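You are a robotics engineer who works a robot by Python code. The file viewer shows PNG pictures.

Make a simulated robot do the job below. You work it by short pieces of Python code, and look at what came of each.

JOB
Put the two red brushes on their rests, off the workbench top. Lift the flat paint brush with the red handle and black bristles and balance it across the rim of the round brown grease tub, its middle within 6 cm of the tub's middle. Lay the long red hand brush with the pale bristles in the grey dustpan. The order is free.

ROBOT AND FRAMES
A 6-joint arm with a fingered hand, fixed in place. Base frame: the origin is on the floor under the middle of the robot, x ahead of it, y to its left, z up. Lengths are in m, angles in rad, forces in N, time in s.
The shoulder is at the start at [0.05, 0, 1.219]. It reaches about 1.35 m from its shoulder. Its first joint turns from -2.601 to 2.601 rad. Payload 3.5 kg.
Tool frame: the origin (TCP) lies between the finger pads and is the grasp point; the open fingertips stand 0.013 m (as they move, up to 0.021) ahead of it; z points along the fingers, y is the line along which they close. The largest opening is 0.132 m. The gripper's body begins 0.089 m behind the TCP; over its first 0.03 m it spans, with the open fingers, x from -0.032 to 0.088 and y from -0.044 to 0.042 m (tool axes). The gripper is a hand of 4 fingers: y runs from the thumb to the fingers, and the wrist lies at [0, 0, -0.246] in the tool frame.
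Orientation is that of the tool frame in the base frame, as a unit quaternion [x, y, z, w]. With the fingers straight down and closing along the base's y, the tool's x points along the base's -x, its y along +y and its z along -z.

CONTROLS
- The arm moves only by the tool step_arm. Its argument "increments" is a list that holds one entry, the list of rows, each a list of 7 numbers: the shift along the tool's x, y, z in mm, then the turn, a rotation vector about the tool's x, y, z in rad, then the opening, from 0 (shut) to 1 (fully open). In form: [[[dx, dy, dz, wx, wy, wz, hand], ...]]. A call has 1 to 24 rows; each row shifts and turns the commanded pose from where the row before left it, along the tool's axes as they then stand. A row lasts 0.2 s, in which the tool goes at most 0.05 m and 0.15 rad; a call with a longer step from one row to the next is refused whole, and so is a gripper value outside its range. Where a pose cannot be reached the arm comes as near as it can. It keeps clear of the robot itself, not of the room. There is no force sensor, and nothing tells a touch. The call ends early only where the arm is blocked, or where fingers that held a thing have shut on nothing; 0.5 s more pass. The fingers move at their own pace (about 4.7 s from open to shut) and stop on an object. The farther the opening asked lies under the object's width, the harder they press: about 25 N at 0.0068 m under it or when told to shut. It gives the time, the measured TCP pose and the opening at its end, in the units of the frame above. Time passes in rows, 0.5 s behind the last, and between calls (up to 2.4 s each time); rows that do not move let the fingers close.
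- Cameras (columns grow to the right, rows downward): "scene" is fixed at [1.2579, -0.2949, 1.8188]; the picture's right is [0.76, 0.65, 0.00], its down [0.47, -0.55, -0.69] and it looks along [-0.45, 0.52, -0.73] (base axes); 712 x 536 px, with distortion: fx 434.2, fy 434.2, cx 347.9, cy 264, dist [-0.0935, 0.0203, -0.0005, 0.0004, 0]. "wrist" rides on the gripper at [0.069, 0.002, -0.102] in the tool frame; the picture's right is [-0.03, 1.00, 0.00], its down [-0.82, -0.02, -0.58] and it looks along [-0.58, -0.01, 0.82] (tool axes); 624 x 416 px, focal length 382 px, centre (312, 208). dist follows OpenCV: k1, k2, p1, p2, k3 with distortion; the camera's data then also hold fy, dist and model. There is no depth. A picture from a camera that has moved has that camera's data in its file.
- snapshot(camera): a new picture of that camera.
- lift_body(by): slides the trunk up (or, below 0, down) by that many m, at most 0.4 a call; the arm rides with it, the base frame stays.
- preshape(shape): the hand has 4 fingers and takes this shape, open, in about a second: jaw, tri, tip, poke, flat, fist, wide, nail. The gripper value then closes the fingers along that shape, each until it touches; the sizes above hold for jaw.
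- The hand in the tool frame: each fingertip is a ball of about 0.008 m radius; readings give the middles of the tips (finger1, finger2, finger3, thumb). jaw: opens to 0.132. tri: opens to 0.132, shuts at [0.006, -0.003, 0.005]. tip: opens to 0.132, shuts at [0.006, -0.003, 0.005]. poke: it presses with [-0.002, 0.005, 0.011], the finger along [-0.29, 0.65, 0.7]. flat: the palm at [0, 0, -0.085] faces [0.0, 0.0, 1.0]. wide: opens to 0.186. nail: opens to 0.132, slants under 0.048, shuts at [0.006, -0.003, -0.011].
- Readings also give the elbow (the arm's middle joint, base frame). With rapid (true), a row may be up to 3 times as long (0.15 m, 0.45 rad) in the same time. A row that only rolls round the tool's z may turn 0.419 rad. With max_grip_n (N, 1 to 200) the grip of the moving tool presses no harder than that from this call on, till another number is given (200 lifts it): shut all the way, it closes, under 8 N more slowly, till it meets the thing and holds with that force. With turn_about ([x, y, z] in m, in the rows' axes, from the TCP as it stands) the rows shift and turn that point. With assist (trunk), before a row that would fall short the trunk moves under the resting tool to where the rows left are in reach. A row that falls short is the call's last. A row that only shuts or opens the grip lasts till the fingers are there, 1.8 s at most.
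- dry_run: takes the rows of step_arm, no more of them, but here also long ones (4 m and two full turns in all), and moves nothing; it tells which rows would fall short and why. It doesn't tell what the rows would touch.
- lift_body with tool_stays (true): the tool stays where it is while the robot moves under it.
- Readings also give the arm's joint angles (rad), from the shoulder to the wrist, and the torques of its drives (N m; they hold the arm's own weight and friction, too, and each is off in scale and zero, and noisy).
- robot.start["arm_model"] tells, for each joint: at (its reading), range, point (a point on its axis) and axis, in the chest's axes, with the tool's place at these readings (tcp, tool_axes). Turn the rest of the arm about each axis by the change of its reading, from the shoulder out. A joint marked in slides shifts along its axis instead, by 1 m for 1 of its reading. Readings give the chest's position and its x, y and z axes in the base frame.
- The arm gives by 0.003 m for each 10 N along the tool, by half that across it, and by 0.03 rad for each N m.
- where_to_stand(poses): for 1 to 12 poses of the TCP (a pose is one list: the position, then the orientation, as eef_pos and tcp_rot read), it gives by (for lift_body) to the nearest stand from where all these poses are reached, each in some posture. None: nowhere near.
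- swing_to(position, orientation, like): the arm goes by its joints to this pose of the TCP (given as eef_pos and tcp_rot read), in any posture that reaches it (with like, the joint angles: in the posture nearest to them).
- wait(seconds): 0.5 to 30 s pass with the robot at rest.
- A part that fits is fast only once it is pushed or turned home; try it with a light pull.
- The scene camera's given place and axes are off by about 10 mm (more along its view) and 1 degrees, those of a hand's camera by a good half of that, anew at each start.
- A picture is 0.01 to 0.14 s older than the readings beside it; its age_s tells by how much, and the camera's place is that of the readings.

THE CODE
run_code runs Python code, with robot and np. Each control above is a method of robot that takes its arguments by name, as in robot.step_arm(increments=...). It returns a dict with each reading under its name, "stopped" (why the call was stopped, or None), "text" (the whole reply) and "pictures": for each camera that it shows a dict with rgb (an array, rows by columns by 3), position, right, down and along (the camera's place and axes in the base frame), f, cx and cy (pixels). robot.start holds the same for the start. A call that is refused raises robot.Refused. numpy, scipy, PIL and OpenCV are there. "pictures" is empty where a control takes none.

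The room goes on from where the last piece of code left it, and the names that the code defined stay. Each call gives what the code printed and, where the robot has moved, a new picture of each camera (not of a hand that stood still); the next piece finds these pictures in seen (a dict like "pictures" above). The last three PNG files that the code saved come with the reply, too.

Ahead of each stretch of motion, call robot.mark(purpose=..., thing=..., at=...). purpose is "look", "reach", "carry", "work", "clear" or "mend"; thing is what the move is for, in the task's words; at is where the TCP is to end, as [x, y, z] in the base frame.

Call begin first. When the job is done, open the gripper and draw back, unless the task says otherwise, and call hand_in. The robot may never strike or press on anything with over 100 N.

Request:
begin()

```text
The code runs in /workdir/runs/start0.
time_s: 0.0
eef_pos: [0.9404, -0.2104, 0.9729]
tcp_rot: [0.0, 1.0, 0.0, 0.0]
width: 0.1319
shape: jaw
fingertips: [[0.0181, 0.0744, 0.0048], [-0.0188, 0.0742, 0.005], [-0.0175, -0.0742, 0.0048], [0.0179, -0.0745, 0.0047]]
joint angles: [0.232, 0.0, 0.19, 0.244, 0.0, -1.571, -1.803]
joint torques: [0.12, -0.08, 0.28, 0.19, -0.02, -0.03, 0.0]
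elbow: [0.8435, -0.1865, 1.2175]
trunk travel left (down, up): [-0.884, 0.086]
chest position: [-0.0004, -0.0, 1.2205]
chest axes: [[1.0, 0.0, 0.0], [0.0, 1.0, 0.0], [0.0, 0.0, 1.0]]
at 0 s; pictures: scene, wrist
```

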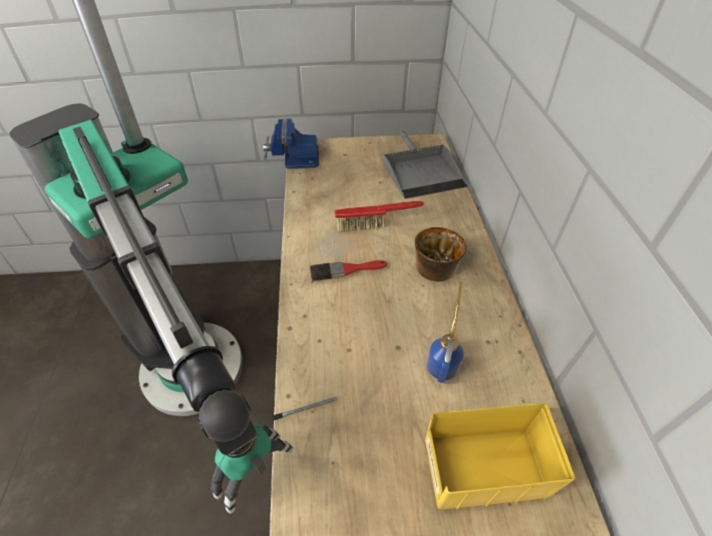

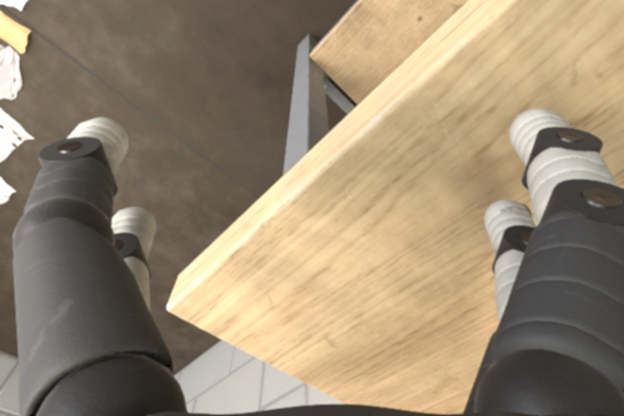

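```python
import numpy as np, cv2
from PIL import Image
S=robot.start
print({k:v for k,v in S.items() if k not in('pictures','text')})
for n,p in S['pictures'].items():
    print(n,{k:v for k,v in p.items() if k!='rgb'})
im=S['pictures']['scene']['rgb']
def crop(im,x0,y0,x1,y1,s,name):
    c=cv2.resize(im[y0:y1,x0:x1],None,fx=s,fy=s,interpolation=cv2.INTER_CUBIC)
    Image.fromarray(c).save(name)
crop(im,290,110,490,300,5,'a.png')
crop(im,295,240,405,300,10,'b.png')
crop(im,370,120,480,240,9,'c.png')
```

```text
{'stopped': None, 'time_s': 0.0, 'eef_pos': [0.9404, -0.2104, 0.9729], 'tcp_rot': [0.0, 1.0, 0.0, 0.0], 'width': 0.1319, 'shape': 'jaw', 'fingertips': [[0.0181, 0.0744, 0.0048], [-0.0188, 0.0742, 0.005], [-0.0175, -0.0742, 0.0048], [0.0179, -0.0745, 0.0047]], 'joint angles': [0.232, 0.0, 0.19, 0.244, 0.0, -1.571, -1.803], 'joint torques': [0.12, -0.08, 0.28, 0.19, -0.02, -0.03, 0.0], 'elbow': [0.8435, -0.1865, 1.2175], 'trunk travel left (down, up)': [-0.884, 0.086], 'chest position': [-0.0004, -0.0, 1.2205], 'chest axes': [[1.0, 0.0, 0.0], [0.0, 1.0, 0.0], [0.0, 0.0, 1.0]], 'arm_model': {'at': [0.23161, 0.00017, 0.19094, 0.24435, -0.00017, -1.5708, -1.8024], 'range': [[-2.56563, 2.56563], [0.0, 0.0], [0.0, 0.31416], [0.0, 0.31416], [-2.86234, 2.86234], [-2.00713, 2.00713], [-3.00197, 3.00197]], 'point': [[0.05, 0.0, -0.11], [0.05, 0.0, 0.0], [0.5862, -0.1264, 0.0], [0.8435, -0.1871, 0.0], [0.8435, -0.1871, 0.0], [0.9408, -0.2101, 0.0], [0.9408, -0.2101, -0.065]], 'axis': [[0.0, 0.0, -1.0], [0.0, 0.0, 0.0], [0.9733, -0.2295, 0.0], [0.9733, -0.2295, 0.0], [0.9733, -0.2295, 0.0], [-0.2295, -0.9733, 0.0001], [0.0, -0.0001, -1.0]], 'slides': [False, False, True, True, False, False, False], 'tcp': [0.9408, -0.2101, -0.2463], 'tool_axes': [[-1.0, -0.0001, 0.0], [-0.0001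, 1.0, -0.0001], [0.0, -0.0001, -1.0]]}}
scene {'position': array([ 1.2579, -0.2949,  1.8188]), 'right': array([0.7582, 0.652 , 0.    ]), 'down': array([ 0.4742, -0.5514, -0.6863]), 'along': array([-0.4475,  0.5204, -0.7273]), 'f': 434.2, 'cx': 347.9, 'cy': 264.0, 'fy': 434.2, 'dist': array([-0.0935,  0.0203, -0.0005,  0.0004,  0.    ]), 'model': 'radial', 'age_s': 0.043}
wrist {'position': array([ 0.8725, -0.2086,  1.0739]), 'right': array([2.580e-02, 9.997e-01, 2.000e-04]), 'down': array([ 0.8163, -0.0211,  0.5772]), 'along': array([ 0.577 , -0.0147, -0.8165]), 'f': 381.5, 'cx': 312.0, 'cy': 208.0, 'age_s': 0.043}
at 0 s; pictures: a.png, b.png, c.png
```

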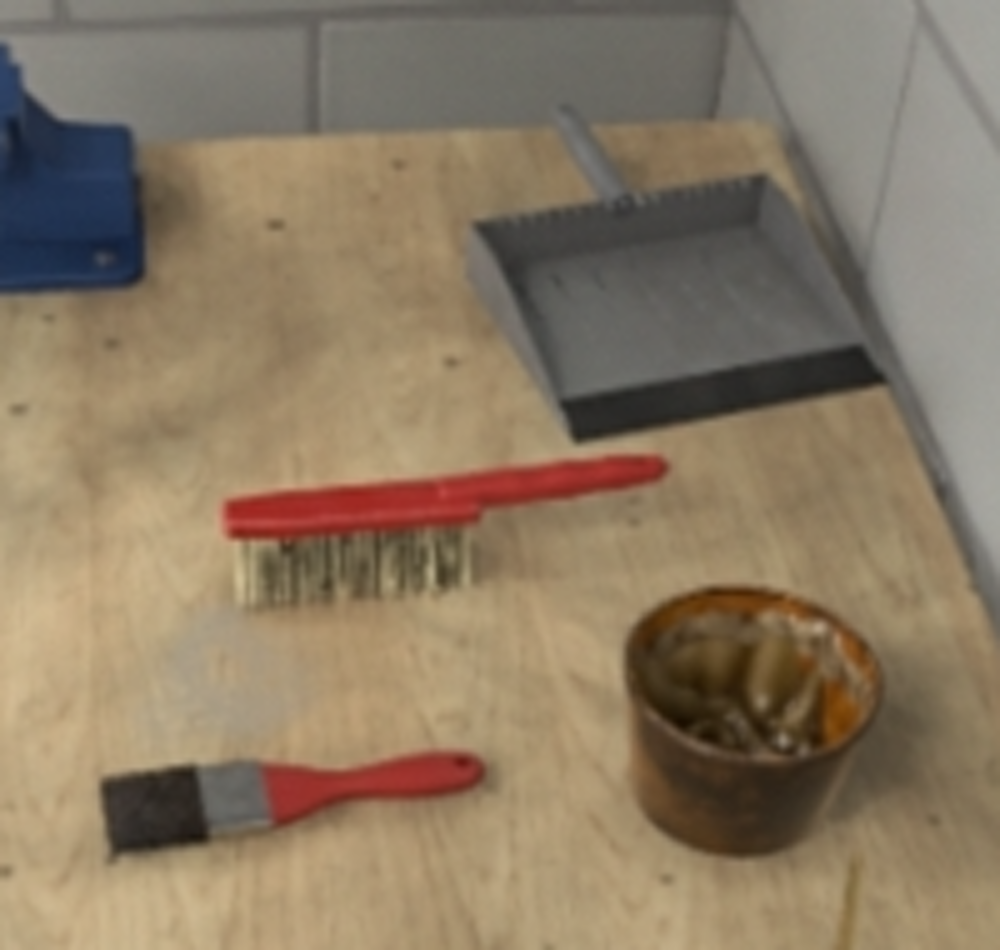

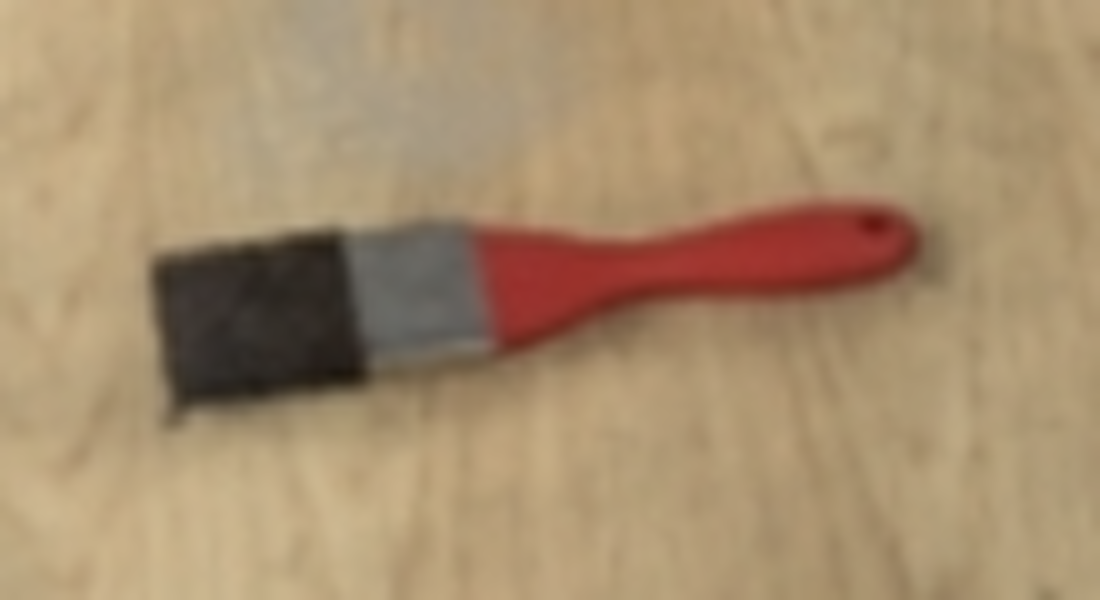

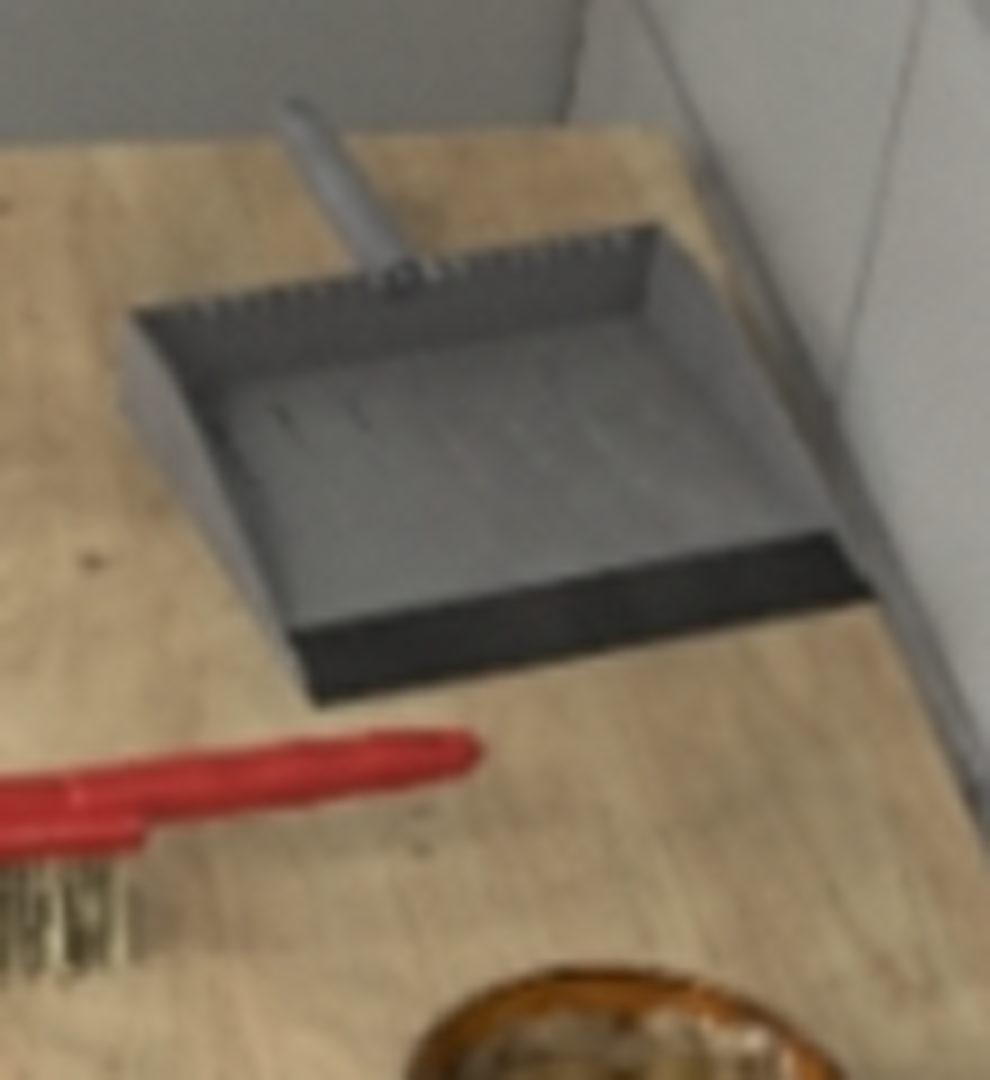

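```python
from scipy.spatial.transform import Rotation as Rot
def ray(p,u,v):
    if 'dist' in p and p['dist'] is not None:
        K=np.array([[p['f'],0,p['cx']],[0,p.get('fy',p['f']),p['cy']],[0,0,1]])
        xy=cv2.undistortPoints(np.array([[[u,v]]],float),K,np.array(p['dist']))[0,0]
    else: xy=np.array([(u-p['cx'])/p['f'],(v-p['cy'])/p['f']])
    d=np.array(p['right'])*xy[0]+np.array(p['down'])*xy[1]+np.array(p['along'])
    return d/np.linalg.norm(d)
def onz(p,u,v,z):
    d=ray(p,u,v);o=np.array(p['position']);return o+d*(z-o[2])/d[2]
def proj(p,X):
    X=np.atleast_2d(X)-np.array(p['position'])
    x=X@np.array(p['right']);y=X@np.array(p['down']);z=X@np.array(p['along'])
    x=x/z;y=y/z
    if 'dist' in p and p['dist'] is not None:
        k1,k2,p1,p2,k3=p['dist'];r2=x*x+y*y;k=1+k1*r2+k2*r2**2+k3*r2**3
        x,y=x*k+2*p1*x*y+p2*(r2+2*x*x),y*k+p1*(r2+2*y*y)+2*p2*x*y
    return np.stack([p['cx']+p['f']*x,p['cy']+p.get('fy',p['f'])*y],1)
def tri(obs):
    A=np.zeros((3,3));b=np.zeros(3)
    for p,u,v in obs:
        d=ray(p,u,v);M=np.eye(3)-np.outer(d,d);A+=M;b+=M@np.array(p['position'])
    X=np.linalg.solve(A,b)
    return X,[np.round(proj(p,X)[0]-[u,v],1) for p,u,v in obs]
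sc0=S['pictures']['scene'];w0=S['pictures']['wrist']
np.set_printoptions(precision=4,suppress=True)
for z in (0.75,0.8,0.85,0.88,0.9):
    a=onz(sc0,286,170,z);b=onz(sc0,270.5,530,z)
    c=onz(w0,168,308,z);d=onz(w0,518,0,z)
    t=(b-a)/np.linalg.norm(b-a);n=np.array([-t[1],t[0],0])
    print(z,a,b,c,d,(c-a)@n,(d-a)@n)
crop(w0['rgb'],0,0,624,416,2,'a.png')
crop(sc0['rgb'],170,360,350,536,6,'b.png')
print(proj(sc0,[[0.9404-f[0],-0.2104+f[1],0.9729-f[2]] for f in S['fingertips']]))
print(proj(w0,[[0.9404-f[0],-0.2104+f[1],0.9729-f[2]] for f in S['fingertips']]))
print(robot.dry_run(increments=[[[0,0,40,0,0,0,1]]*4])['text'])
print(robot.dry_run(increments=[[[0,0,-40,0,0,0,1]]*4])['text'])
```

```text
0.75 [0.0379 0.7168 0.75  ] [ 0.9954 -0.2507  0.75  ] [ 1.2529 -0.4022  0.75  ] [ 0.9143 -0.0549  0.75  ] 0.07645094016932154 0.08004482007597641
0.8 [0.095  0.6695 0.8   ] [ 1.0076 -0.2527  0.8   ] [ 1.1941 -0.3723  0.8   ] [ 0.9078 -0.0787  0.8   ] 0.04846247345388178 0.051501571034717586
0.85 [0.1521 0.6221 0.85  ] [ 1.0199 -0.2548  0.85  ] [ 1.1354 -0.3424  0.85  ] [ 0.9014 -0.1024  0.85  ] 0.020474006738442217 0.022958321993459277
0.88 [0.1863 0.5937 0.88  ] [ 1.0273 -0.2561  0.88  ] [ 1.1002 -0.3245  0.88  ] [ 0.8975 -0.1166  0.88  ] 0.00368092670917832 0.005832372568703855
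0.9 [0.2091 0.5748 0.9   ] [ 1.0322 -0.2569  0.9   ] [ 1.0767 -0.3125  0.9   ] [ 0.8949 -0.1261  0.9   ] -0.007514459976997596 -0.005584927047799541
[[272.3575 432.834 ]
 [285.1737 445.003 ]
 [226.1447 504.4781]
 [213.7714 490.9553]]
[[558.9963 134.5858]
 [522.0026 230.6978]
 [106.1726 236.5831]
 [ 65.8982 147.0223]]
would fall short: row 1, 2, 3, 4 (row 1: the arm can't take that pose from this posture; short by 0.04 m and 0.0 rad; no clear posture reaches the last pose from here; with assist the robot looks for a place from which the rows are in reach)
fingertips at the last pose, as now bent (base frame): [[0.923, -0.136, 0.808], [0.959, -0.136, 0.808], [0.959, -0.284, 0.808], [0.923, -0.284, 0.808]]
would fall short: row 1, 2, 3, 4 (row 1: the arm can't take that pose from this posture; short by 0.04 m and 0.0 rad; no clear posture reaches the last pose from here; with assist the robot looks for a place from which the rows are in reach)
fingertips at the last pose, as now bent (base frame): [[0.923, -0.136, 1.128], [0.959, -0.136, 1.128], [0.959, -0.284, 1.128], [0.923, -0.284, 1.128]]
at 0 s; pictures: scene, wrist, a.png, b.png
```

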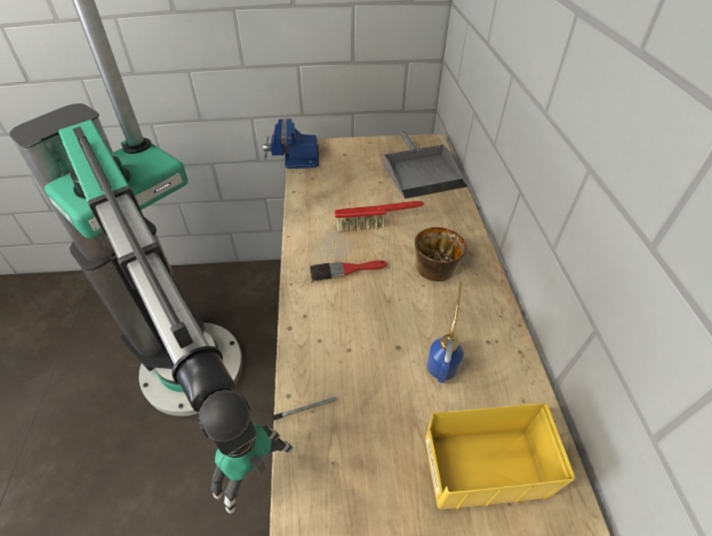

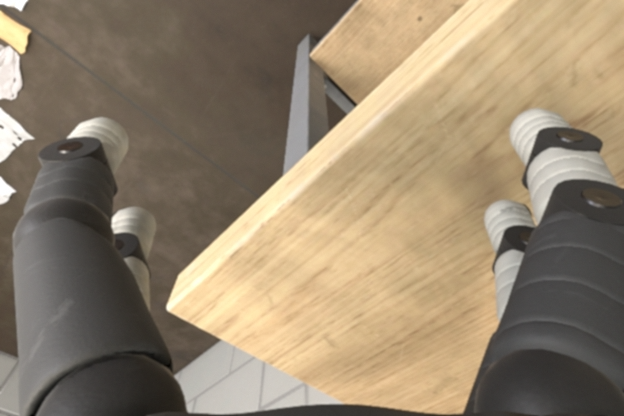

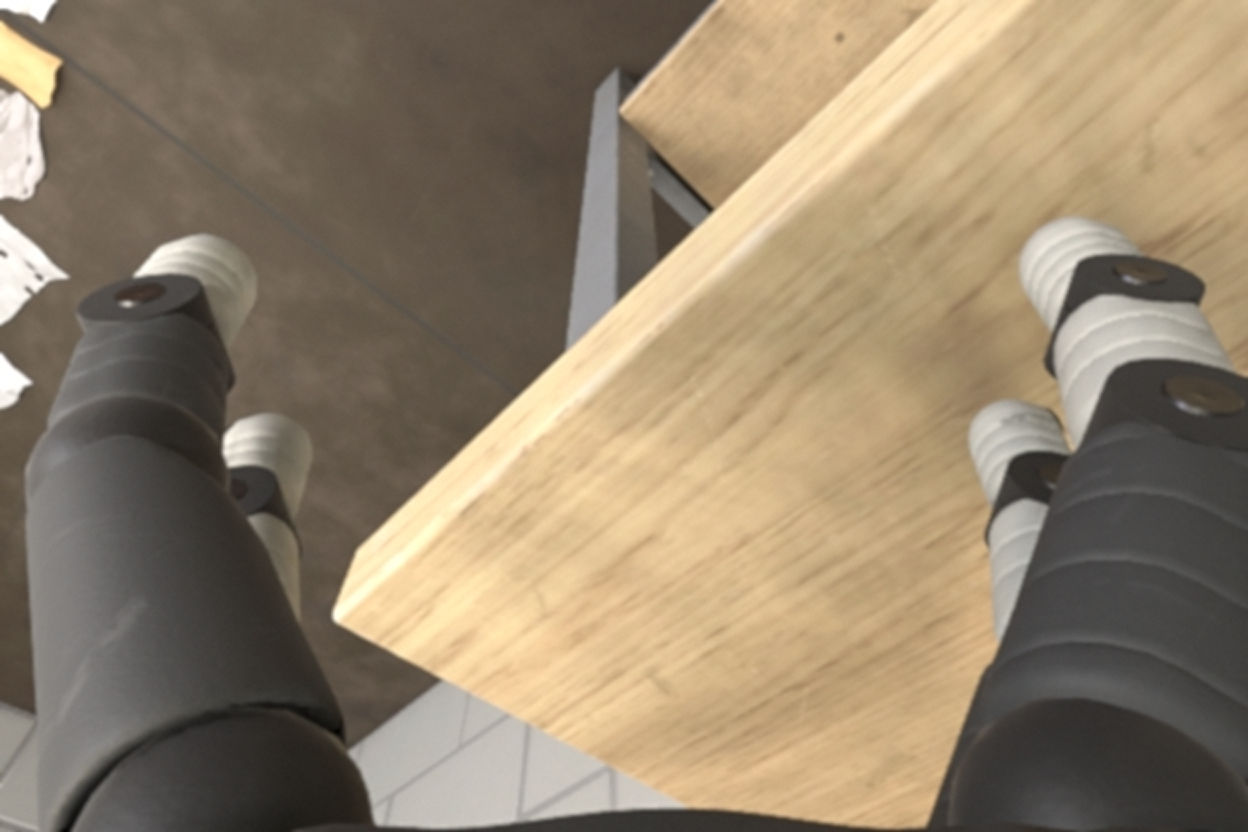

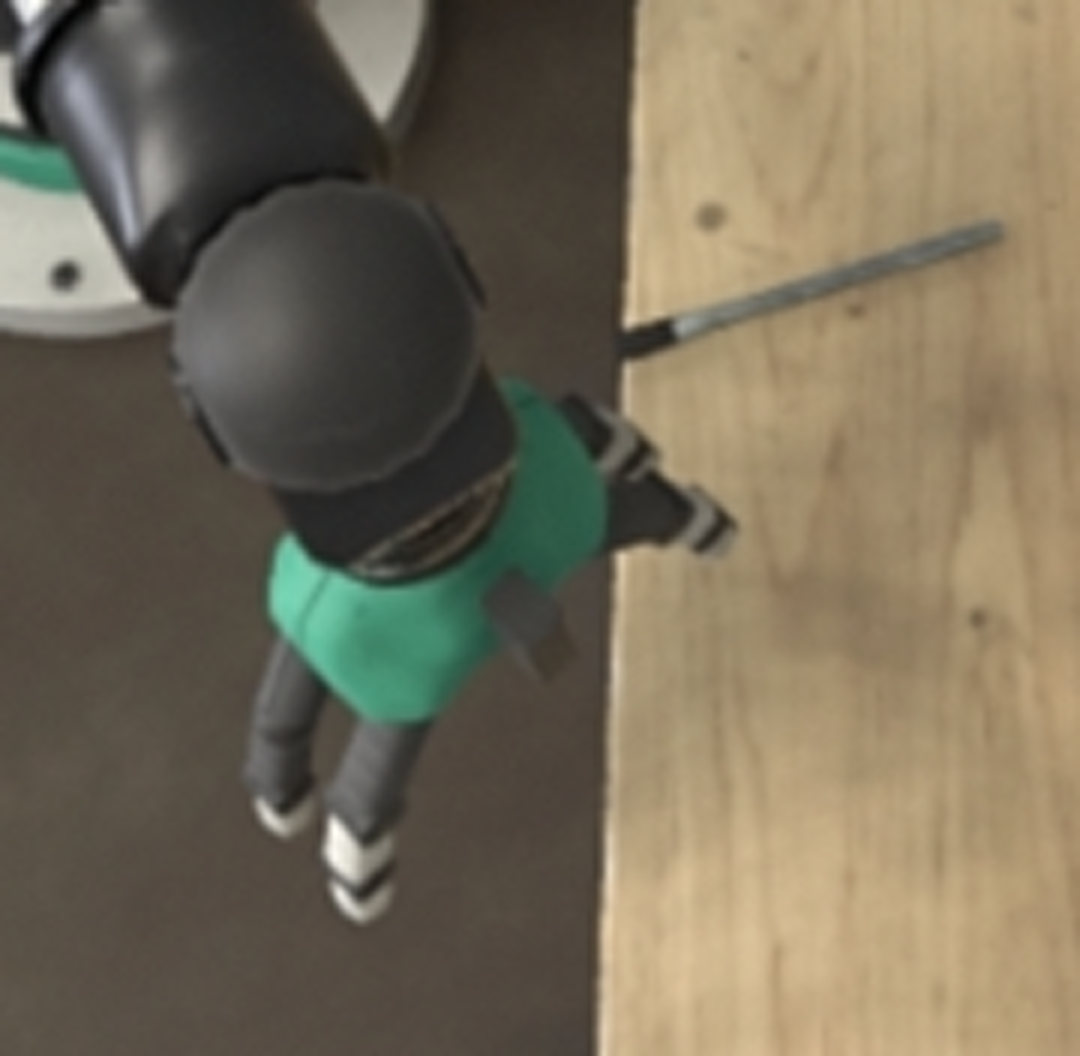

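```python
zt=0.885
def sp(u,v,z): return onz(sc0,u-3.3,v-4.0,z)
pts={'pb_bristle':(295+16.5,240+33,zt+.008),'pb_ferrule0':(295+35.3,240+30,zt+.01),'pb_ferrule1':(295+48.5,240+28.5,zt+.01),'pb_end':(295+92,240+24,zt+.008),
'hb_head':(290+225/5,110+512/5,zt+.05),'hb_end':(290+668/5,110+465/5,zt+.05),'hb_br0':(290+240/5,110+608/5,zt),'hb_br1':(290+475/5,110+590/5,zt),
'pan_lipL':(370+318/9,120+707/9,zt),'pan_lipR':(370+880/9,120+595/9,zt),'pan_backR':(370+645/9,120+310/9,zt),'pan_backL':(370+125/9,120+400/9,zt),
'tub_L':(290+625/5,110+660/5,zt+.09),'tub_R':(290+885/5,110+690/5,zt+.09),'tub_far':(290+735/5,110+587/5,zt+.09),'tub_near':(290+770/5,110+768/5,zt+.09),'tub_bot_near':(290+745/5,110+855/5,zt),
'can':(443,375,zt),'wallR0':(447,135,zt),'wallR1':(608,530,zt)}
for k,v in pts.items(): print(k,sp(*v))
for dz in (2,5,10,20):
    print(dz,robot.dry_run(increments=[[[0,0,dz,0,0,0,1]]])['text'])
def quat(yaw): return (Rot.from_euler('z',yaw)*Rot.from_quat([0,1,0,0])).as_quat()
print(robot.where_to_stand(poses=[[0.67,0.36,0.9,*quat(0.8)]])['text'])
w=w0['rgb']
c=np.vstack([np.hstack([w[100:200,50:150],w[90:190,490:590]]),np.hstack([w[180:280,85:185],w[175:275,460:560]])])
crop(c,0,0,200,200,5,'a.png')
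```

```text
pb_bristle [0.6139 0.2773 0.893 ]
pb_ferrule0 [0.6486 0.3203 0.895 ]
pb_ferrule1 [0.6737 0.3499 0.895 ]
pb_end [0.758  0.4489 0.893 ]
hb_head [0.516  0.4886 0.935 ]
hb_end [0.7031 0.714  0.935 ]
hb_br0 [0.5463 0.4675 0.885 ]
hb_br1 [0.6502 0.5799 0.885 ]
pan_lipL [0.6092 0.7498 0.885 ]
pan_lipR [0.7379 0.9604 0.885 ]
pan_backR [0.5513 1.0787 0.885 ]
pan_backL [0.4218 0.8699 0.885 ]
tub_L [0.8099 0.5038 0.975 ]
tub_R [0.9352 0.5798 0.975 ]
tub_far [0.8231 0.5981 0.975 ]
tub_near [0.9186 0.4851 0.975 ]
tub_bot_near [0.9091 0.4993 0.885 ]
can [1.0837 0.2482 0.885 ]
wallR0 [0.4861 1.2247 0.885 ]
wallR1 [1.5263 0.1653 0.885 ]
2 every row is in reach
fingertips at the last pose, as now bent (base frame): [[0.923, -0.136, 0.966], [0.959, -0.136, 0.966], [0.959, -0.284, 0.966], [0.923, -0.284, 0.966]]
5 would fall short: row 1 (row 1: the arm can't take that pose from this posture; short by 0.005 m and 0.0 rad; no clear posture reaches the last pose from here; with assist the robot looks for a place from which the rows are in reach)
fingertips at the last pose, as now bent (base frame): [[0.923, -0.136, 0.963], [0.959, -0.136, 0.963], [0.959, -0.284, 0.963], [0.923, -0.284, 0.963]]
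10 would fall short: row 1 (row 1: the arm can't take that pose from this posture; short by 0.01 m and 0.0 rad; no clear posture reaches the last pose from here; with assist the robot looks for a place from which the rows are in reach)
fingertips at the last pose, as now bent (base frame): [[0.923, -0.136, 0.958], [0.959, -0.136, 0.958], [0.959, -0.284, 0.958], [0.923, -0.284, 0.958]]
20 would fall short: row 1 (row 1: the arm can't take that pose from this posture; short by 0.02 m and 0.0 rad; no clear posture reaches the last pose from here; with assist the robot looks for a place from which the rows are in reach)
fingertips at the last pose, as now bent (base frame): [[0.923, -0.136, 0.948], [0.959, -0.136, 0.948], [0.959, -0.284, 0.948], [0.923, -0.284, 0.948]]
by: None
at 0 s; pictures: scene, wrist, a.png
```

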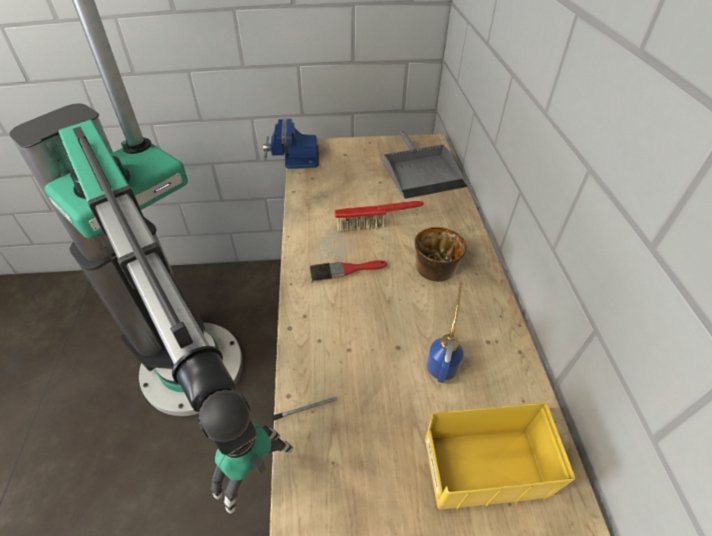

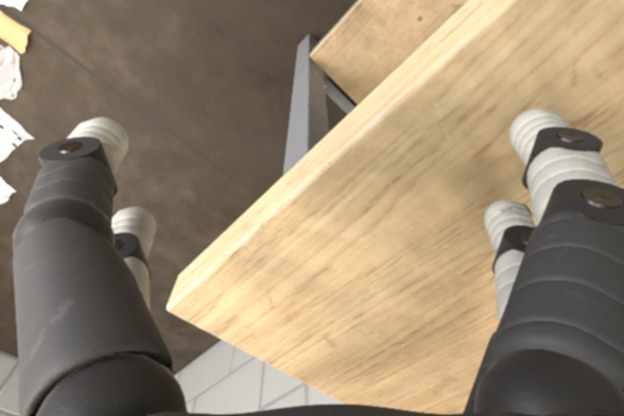

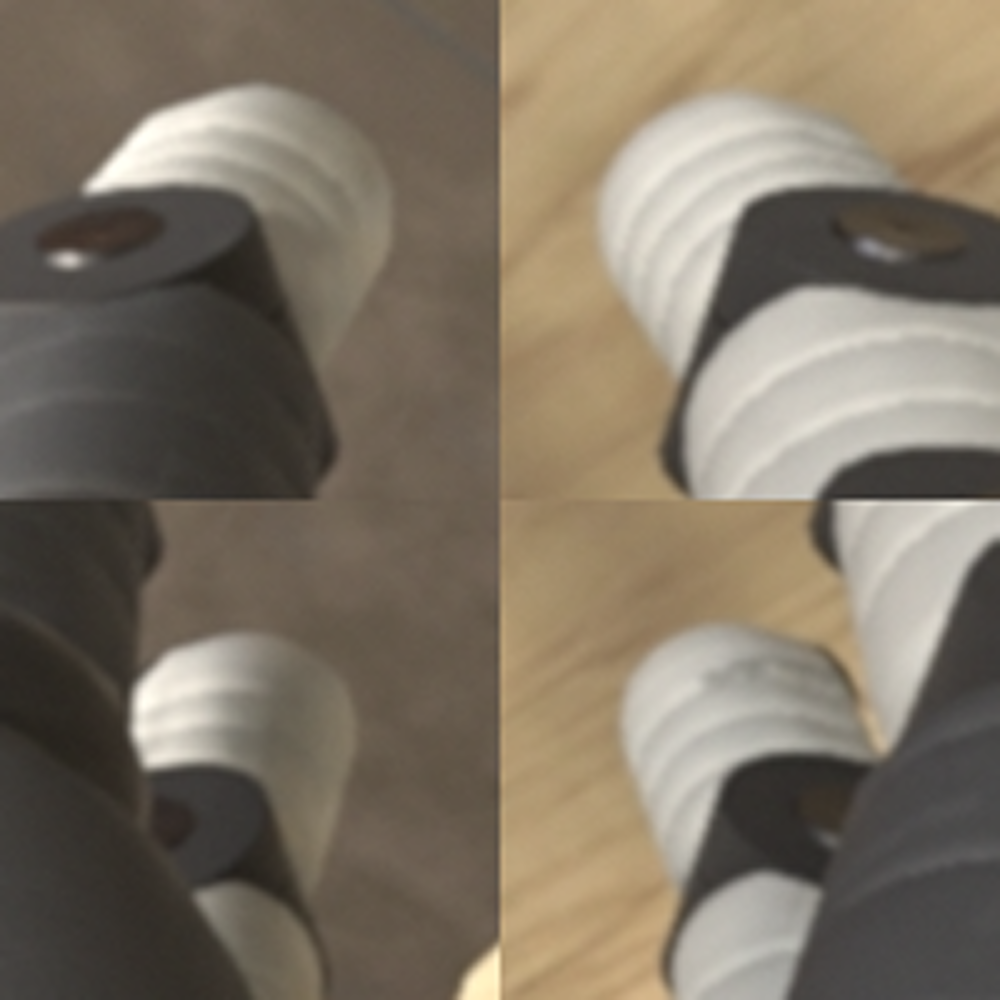

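```python
state=dict(S)
log=[]
def show(r):
    global state
    state=r
    R=Rot.from_quat(r['tcp_rot']).as_matrix()
    print('t',r['time_s'],'pos',r['eef_pos'],'yaw',round(np.degrees(np.arctan2(-R[1,0],-R[0,0])),2),'zaxis',R[:,2],'w',r['width'],'stopped',r['stopped'])
    print('  tips',r['fingertips'],'\n  q',r['joint angles'],'tau',r['joint torques'],'trunk',r['trunk travel left (down, up)'],r['chest position'])
cmd={'xy':np.array([0.9404,-0.2104]),'yaw':0.0,'g':1.0}
def prof(n,ramp=3):
    v=np.array([min(1,(i+.7)/ramp,(n-i-.3)/ramp) for i in range(n)]);return np.cumsum(v)/v.sum()
def rows_to(xy,yaw,g=None,vmax=0.045,wmax=0.12,via=None):
    xy=np.array(xy,float);p0=cmd['xy'];y0=cmd['yaw'];g0=cmd['g'];g=g0 if g is None else g
    c=(p0+xy)/2 if via is None else np.array(via,float)
    for n in range(2,25):
        s=np.r_[0,prof(n)]
        P=((1-s)**2)[:,None]*p0+(2*s*(1-s))[:,None]*c+(s**2)[:,None]*xy
        Y=y0+s*(yaw-y0)
        if np.linalg.norm(np.diff(P,axis=0),axis=1).max()<=vmax and np.abs(np.diff(Y)).max()<=wmax: break
    rows=[]
    for i in range(n):
        R=Rot.from_quat(quat(Y[i]))
        d=R.inv().apply([*(P[i+1]-P[i]),0])*1000
        rows.append([float(d[0]),float(d[1]),0.0,0.0,0.0,float(-(Y[i+1]-Y[i])),float(g0+(g-g0)*min(1,(i+1)/max(1,n-2)))])
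    return rows,g
def go(xy,yaw,g=None,vmax=0.045,wmax=0.12,via=None,**kw):
    rows,g=rows_to(xy,yaw,g,vmax,wmax,via)
    t=robot.dry_run(increments=[rows])['text']
    if 'every row is in reach' not in t:
        print('NOT MOVED',t);return None
    r=robot.step_arm(increments=[rows],**kw)
    cmd.update(xy=np.array(xy,float),yaw=yaw,g=g);show(r);return r
def snap(name):
    d={'name':name,'state':state}
    for c in('scene','wrist'):
        r=robot.snapshot(camera=c);d[c]=r['pictures'][c]
    log.append(d);return d
robot.mark(purpose='reach',thing='flat paint brush with the red handle',at=[0.672,0.348,0.90])
r=go([0.672,0.348],np.radians(50),0.56)
A=snap('over_pb')
```

```text
t 3.9 pos [0.6749, 0.3486, 0.972] yaw 49.9 zaxis [ 0.0045 -0.0001 -1.    ] w 0.0729 stopped None
  tips [[0.0185, 0.0442, 0.0044], [-0.0183, 0.044, 0.0049], [-0.0182, -0.0441, 0.0048], [0.018, -0.0457, 0.005]] 
  q [-0.511, 0.0, 0.094, 0.14, -0.003, -1.567, -1.93] tau [-0.73, -0.07, -0.47, -0.5, 0.08, -0.01, 0.04] trunk [-0.884, 0.086] [-0.0002, -0.0001, 1.2205]
at 4 s; pictures: scene, wrist
```

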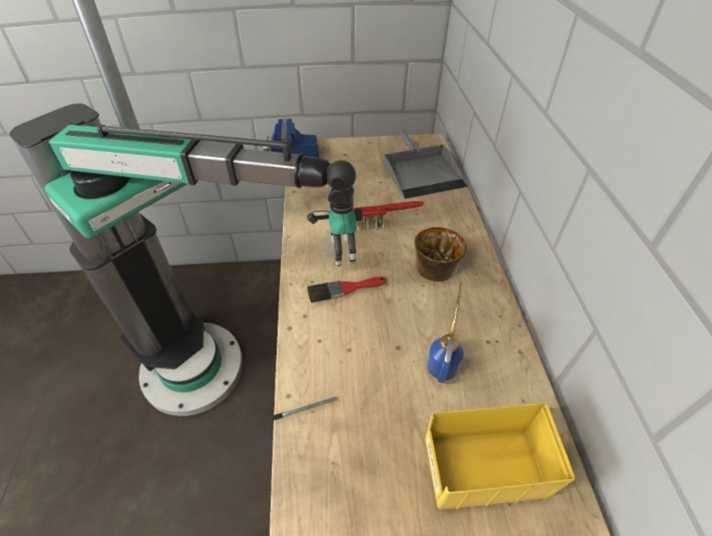

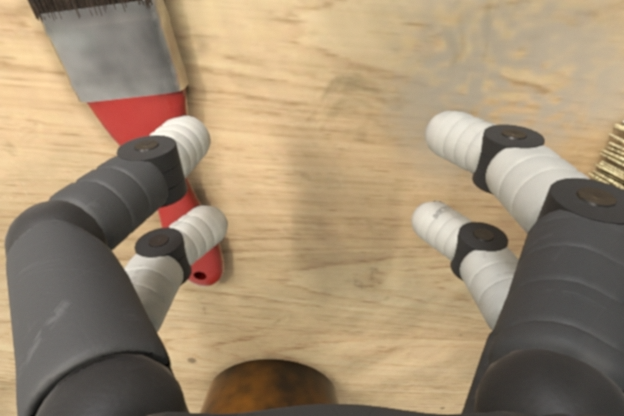

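```python
print({k:v for k,v in A['wrist'].items() if k!='rgb'})
print({k:v for k,v in seen['wrist'].items() if k!='rgb'})
r=robot.snapshot(camera='wrist');print(r['text'])
A=snap('over_pb2')
crop(A['scene']['rgb'],295,220,405,315,10,'a.png')
crop(A['wrist']['rgb'],0,0,624,416,2,'b.png')
d=np.abs(A['scene']['rgb'].astype(int)-sc0['rgb'].astype(int)).sum(2)
Image.fromarray(np.clip(d*2,0,255).astype(np.uint8)).save('c.png')
```

```text
{'position': array([0.6266, 0.2986, 1.0749]), 'right': array([-0.7481,  0.6635, -0.0067]), 'down': array([0.5383, 0.6127, 0.5787]), 'along': array([ 0.3882,  0.4293, -0.8156]), 'f': 381.5, 'cx': 312.0, 'cy': 208.0, 'age_s': 0.05}
{'position': array([0.6266, 0.2986, 1.0749]), 'right': array([-0.7481,  0.6635, -0.0067]), 'down': array([0.5383, 0.6127, 0.5787]), 'along': array([ 0.3882,  0.4293, -0.8156]), 'f': 381.5, 'cx': 312.0, 'cy': 208.0, 'age_s': 0.05}
taken
at 4 s; pictures: a.png, b.png, c.png
```

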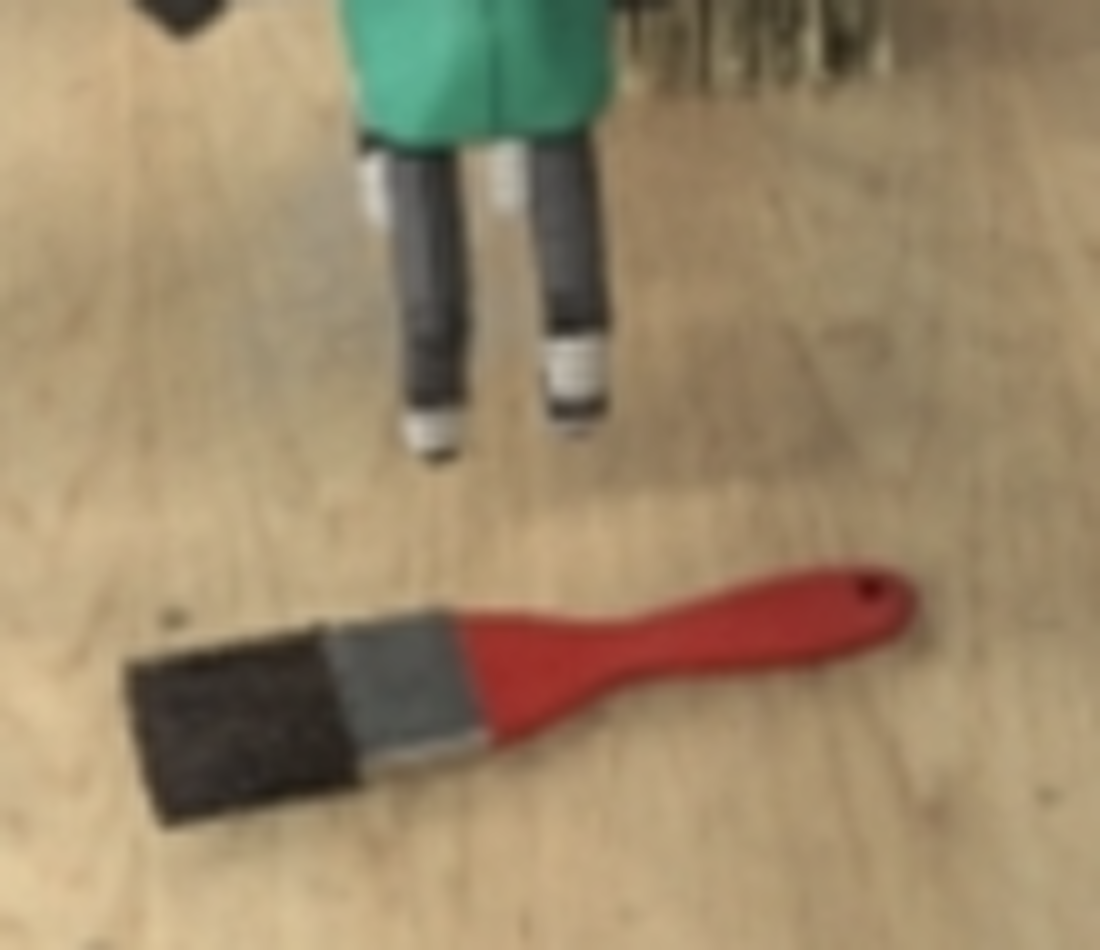

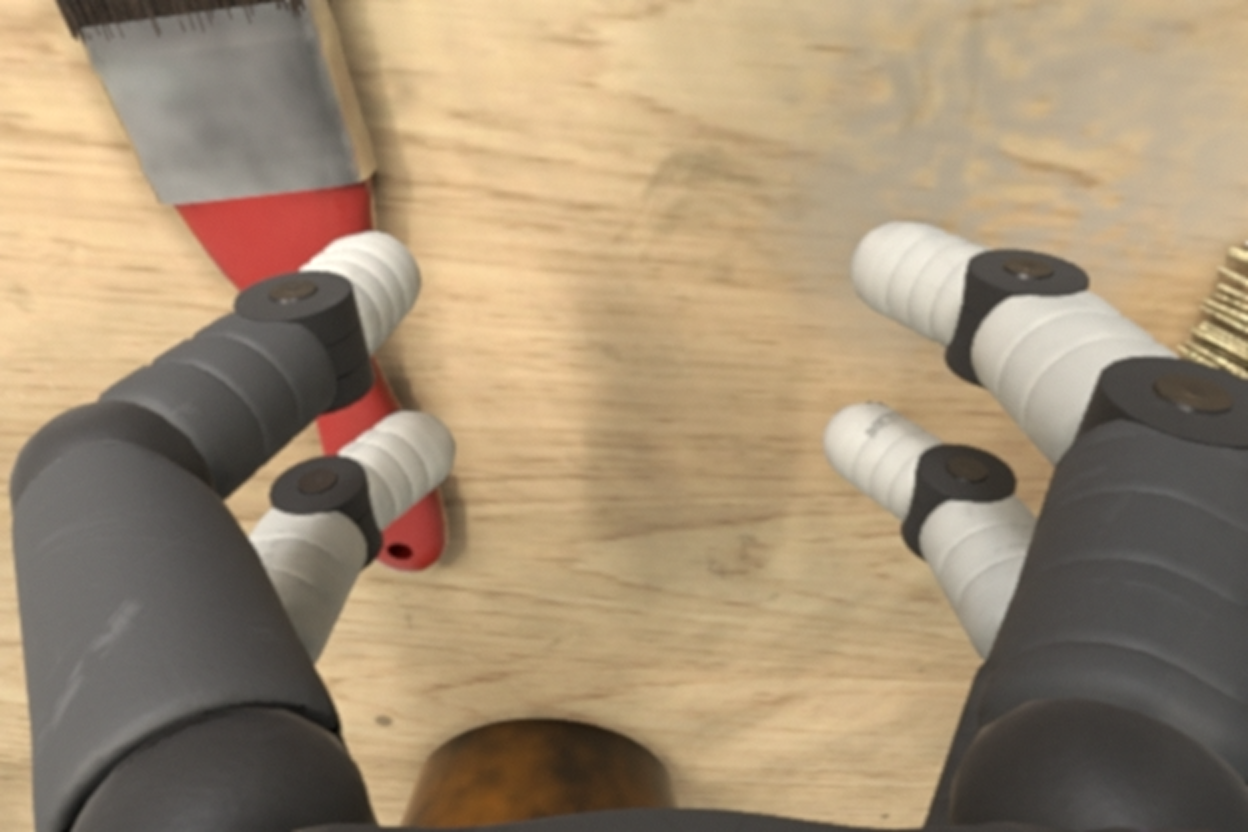

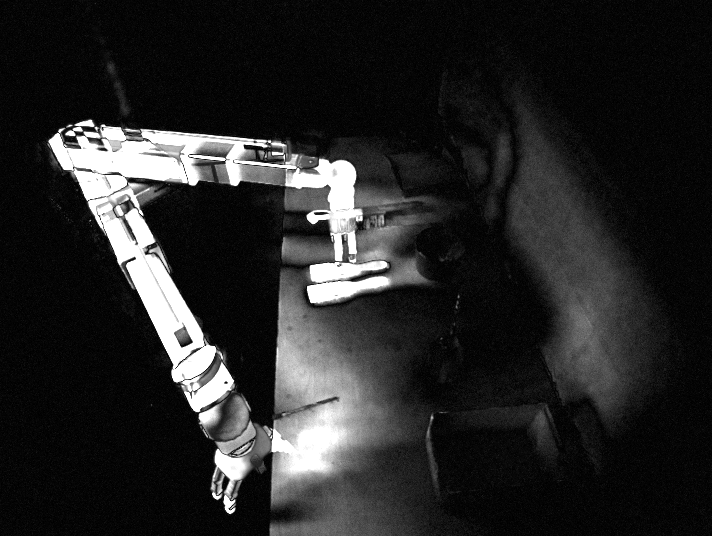

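```python
from scipy.optimize import least_squares
crop(A['scene']['rgb'],295,150,375,230,10,'a.png')
# nominal wrist cam in tool frame, from the start
def camR(p): 
    M=np.stack([p['right'],p['down'],p['along']],1);u,s,vt=np.linalg.svd(M);return u@vt
Rt0=Rot.from_quat(S['tcp_rot']).as_matrix()
Rtc=Rt0.T@camR(w0);ptc=Rt0.T@(w0['position']-np.array(S['eef_pos']))
print(Rtc,ptc)
def toolpose(p):
    R=camR(p)@Rtc.T;return np.array(p['position'])-R@ptc,R
print(toolpose(A['wrist']))
def adj(p,d):
    R=camR(p);q=dict(p);q['position']=np.array(p['position'])+R@d[:3]
    R2=R@Rot.from_rotvec(d[3:6]).as_matrix();q['right'],q['down'],q['along']=R2.T
    return q
tipobs=[(w0,S['fingertips'],[(539,136),(508,222.5),(133,229.5),(101,143.5)],3.0),
        (A['wrist'],A['state']['fingertips'],[(450,135),(432,221.5),(207,225.5),(186,140)],1.5)]
def s10(x,y): return (295+x/10,220+y/10)
common=[ # (obs list, on table?)
 ([('s',sc0,*s10(450,612)),('w',A['wrist'],180,90.5)],False),
 ([('s',sc0,*s10(487,730)),('w',A['wrist'],81,102)],False),
 ([('s',sc0,*s10(360,762)),('w',A['wrist'],40,19)],False),
 ([('s',sc0,*s10(869,587)),('w',A['wrist'],199.5,275.5)],False),
 ([('s',sc0,*s10(1047,797)),('w',A['wrist'],192,360)],True)]
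known=[(np.array([0.9408,-0.2101,1.219]),(224.5,415.8),1.5),
       (np.array([0.9579,-0.2846,0.9681]),(230,508.5),1.5),(np.array([0.9225,-0.2849,0.9682]),(217,494.8),1.5),(np.array([0.9592,-0.1362,0.9679]),(288.5,449.2),1.5)]
tp,tR=toolpose(A['wrist']);known.append((tp+tR@[0,0,-.246],(341.3,174.3),1.0))
def res(x):
    dw,ds,z=x[:6],x[6:12],x[12];P=x[13:].reshape(-1,3);o=[]
    o+=list(dw/[.004,.004,.008,.008,.008,.008]);o+=list(ds/[.007,.007,.014,.014,.014,.014])
    for p,tips,uv,sg in tipobs:
        t,R=toolpose(p);o+=list(((proj(adj(p,dw),t+np.array(tips)@R.T)-uv)/sg).ravel())
    sc=adj(sc0,ds)
    for X,uv,sg in known: o+=list((proj(sc,X)[0]-uv)/sg)
    for (obs,on),X in zip(common,P):
        for k,p,u,v in obs:
            o+=list((proj(sc if k=='s' else adj(p,dw),X)[0]-[u,v])/(0.5 if k=='s' else 1.5))
        if on:o.append((X[2]-z)/0.0005)
    a=onz(sc,286,170,z);b=onz(sc,269.6,530,z);t=(b-a)/np.linalg.norm(b-a);n=np.array([-t[1],t[0],0])
    for uv in((168,308),(518,0)):o.append((onz(adj(w0,dw),*uv,z)-a)@n/0.003)
    return np.array(o)
def solve():
    global dw,ds,zt,PP,SC
    x0=np.r_[np.zeros(12),0.885,np.concatenate([tri([(p,u,v) for k,p,u,v in obs])[0] for obs,on in common])]
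    s=least_squares(res,x0,x_scale=0.01,loss='soft_l1');x=s.x
    sd=np.sqrt(np.diag(np.linalg.inv(s.jac.T@s.jac)))
    dw,ds,zt,PP=x[:6],x[6:12],x[12],x[13:].reshape(-1,3);SC=adj(sc0,ds)
    print('dw',dw,'\nds',ds,'\nzt',zt,'+-',sd[12],'cost',s.cost,len(s.fun));return s
s=solve();print(PP);print(np.round(s.fun,1))
```

```text
[[-0.0258 -0.8163 -0.577 ]
 [ 0.9997 -0.0211 -0.0147]
 [-0.0002 -0.5772  0.8166]] [ 0.0679  0.0018 -0.101 ]
(array([0.6724, 0.3491, 0.974 ]), array([[-0.6441, -0.7649,  0.0064],
       [-0.765 ,  0.6441, -0.0032],
       [-0.0016, -0.007 , -1.    ]]))
dw [-0.0028  0.0039 -0.0141  0.0057  0.001  -0.0033] 
ds [-0.0029 -0.0028 -0.002   0.0073 -0.005  -0.0018] 
zt 0.9036686073917828 +- 0.00513845629623624 cost 65.82017983525836 61
[[0.7099 0.2945 0.9133]
 [0.7477 0.2673 0.916 ]
 [0.7287 0.2375 0.9149]
 [0.7945 0.3756 0.9164]
 [0.8417 0.4019 0.9037]]
[ -0.7   1.   -1.8   0.7   0.1  -0.4  -0.4  -0.4  -0.1   0.5  -0.4  -0.1
   0.2  -0.7   0.3  -0.4  -0.3  -1.3  -0.1   0.    0.1   0.1  -0.1   0.2
   0.8   0.1  -0.8   0.8   0.5  -0.4  -0.4   0.2   0.    0.2  -0.    0.1
  -0.2   1.   -0.2   0.1   0.    0.1  -0.2   0.1   0.    0.1   0.1  -0.
  -0.   -0.   -0.3   0.4   0.1   0.3   1.6 -29.8  -0.5 -31.4   0.   -0.8
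   0.1]
at 4 s; pictures: a.png
```

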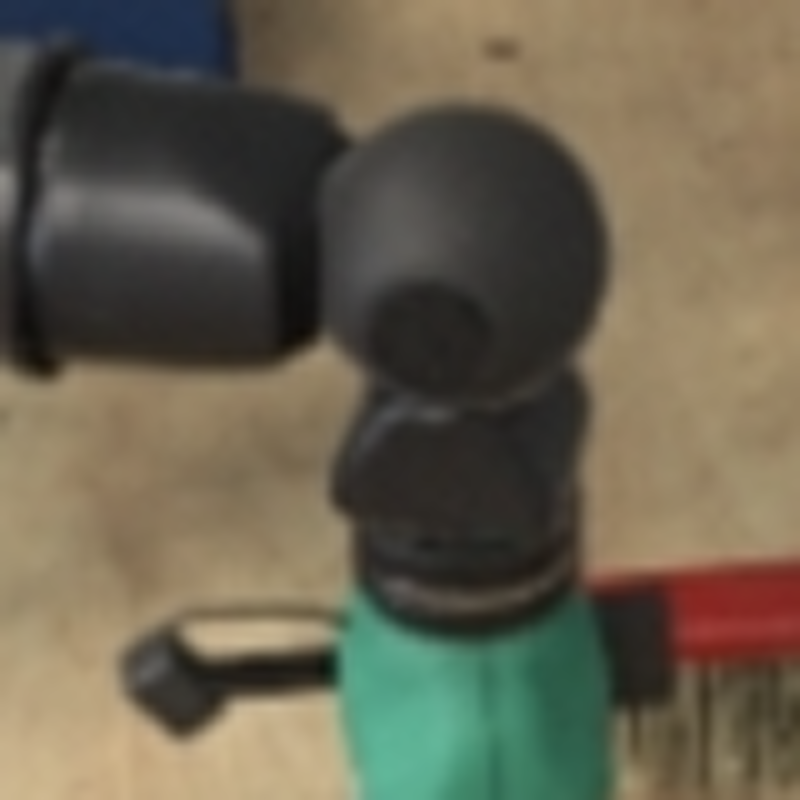

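```python
common=common[:4]
known[-1]=(known[-1][0],(341.3,175.0),1.0)
am=S['arm_model']
def fk(q,chestz):
    T=np.eye(4)
    for i in range(7):
        dq=q[i]-am['at'][i];ax=np.array(am['axis'][i]);pt=np.array(am['point'][i]);M=np.eye(4)
        if am['slides'][i]:M[:3,3]=ax*dq
        elif ax.any():
            R=Rot.from_rotvec(ax*dq).as_matrix();M[:3,:3]=R;M[:3,3]=pt-R@pt
        T=T@M
    return T[:3,:3]@am['tcp']+T[:3,3]+[0,0,chestz],T[:3,:3]@np.array(am['tool_axes']).T
print(fk(A['state']['joint angles'],1.219))
ptc=np.array([0.0685,0.002,-0.1015])
def wcam(p,xyz,yaw):
    R=Rot.from_quat(quat(yaw)).as_matrix();q=dict(p);q['position']=np.array(xyz)+R@ptc
    q['right'],q['down'],q['along']=(R@Rtc).T;return q
WA=wcam(A['wrist'],[0.6728,0.3486,0.973],np.radians(50))
tipobs[1]=(WA,)+tipobs[1][1:]
common=[([o[0],('w',WA)+o[1][2:]],on) for o,on in common]
s=solve();print(PP);print(np.round(s.fun,1))
def ortho(p,c,yaw,z,half=(0.13,0.08),sc=4000,name=None,marks=()):
    a=np.array([np.cos(yaw),np.sin(yaw),0]);b=np.array([-np.sin(yaw),np.cos(yaw),0])
    W,H=int(2*half[0]*sc),int(2*half[1]*sc)
    U,V=np.meshgrid((np.arange(W)+.5)/sc-half[0],half[1]-(np.arange(H)+.5)/sc)
    X=np.array([c[0],c[1],z])+U.reshape(-1,1)*a+V.reshape(-1,1)*b
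    uv=(proj(p,X)-.5).astype(np.float32).reshape(H,W,2)
    o=cv2.remap(np.ascontiguousarray(p['rgb']),uv[...,0],uv[...,1],cv2.INTER_CUBIC)
    for k in range(-30,31,2):
        for l in range(-30,31,2):
            cv2.circle(o,(int(W/2+k*.01*sc),int(H/2+l*.01*sc)),4 if k==l==0 else 2,(0,0,255) if k==0 or l==0 else (0,200,255),-1)
    for m in marks:
        d=np.array([m[0]-c[0],m[1]-c[1],0]);cv2.circle(o,(int(W/2+d@a*sc),int(H/2-d@b*sc)),int(m[2]*sc),(0,255,0),1)
    if name:Image.fromarray(o).save(name)
    return o
c=(PP[0]+PP[1])/2;d=PP[3]-c;yaw_pb=np.arctan2(d[1],d[0]);print(c,np.degrees(yaw_pb))
o1=ortho(adj(WA,dw),c,yaw_pb,c[2],half=(.14,.06));o2=ortho(adj(A['scene'],ds),c,yaw_pb,c[2],half=(.14,.06))
Image.fromarray(np.vstack([o1,o2])).save('a.png')
crop(A['wrist']['rgb'],20,0,240,160,5,'b.png')
```

```text
(array([0.6739, 0.349 , 0.9727]), array([[-0.6446, -0.7645,  0.0048],
       [-0.7645,  0.6446, -0.0007],
       [-0.0025, -0.0041, -1.    ]]))
dw [-0.003   0.0034 -0.0136  0.0003  0.0007 -0.0043] 
ds [-0.0015 -0.004  -0.001   0.0052 -0.0061 -0.0005] 
zt 0.9028544402760862 +- 0.0048684270852644065 cost 4.502237286929544 56
[[0.7103 0.2944 0.9119]
 [0.7479 0.2674 0.9146]
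 [0.729  0.2376 0.9134]
 [0.7949 0.3756 0.9151]]
[-0.7  0.9 -1.7  0.   0.1 -0.5 -0.2 -0.6 -0.1  0.4 -0.4 -0.   0.2 -0.6
  0.2 -0.4 -0.2 -1.5 -0.  -0.   0.   0.3 -0.2  0.1  0.9 -0.2 -0.7  0.8
  0.3 -0.3 -0.4  0.1  0.1  0.2 -0.  -0.  -0.4 -0.2 -0.1  0.   0.   0.
 -0.   0.   0.   0.   0.3 -0.1 -0.  -0.1 -0.1  0.1  0.   0.1 -0.3  0.3]
[0.7291 0.2809 0.9132] 55.23653288233079
at 4 s; pictures: a.png, b.png
```

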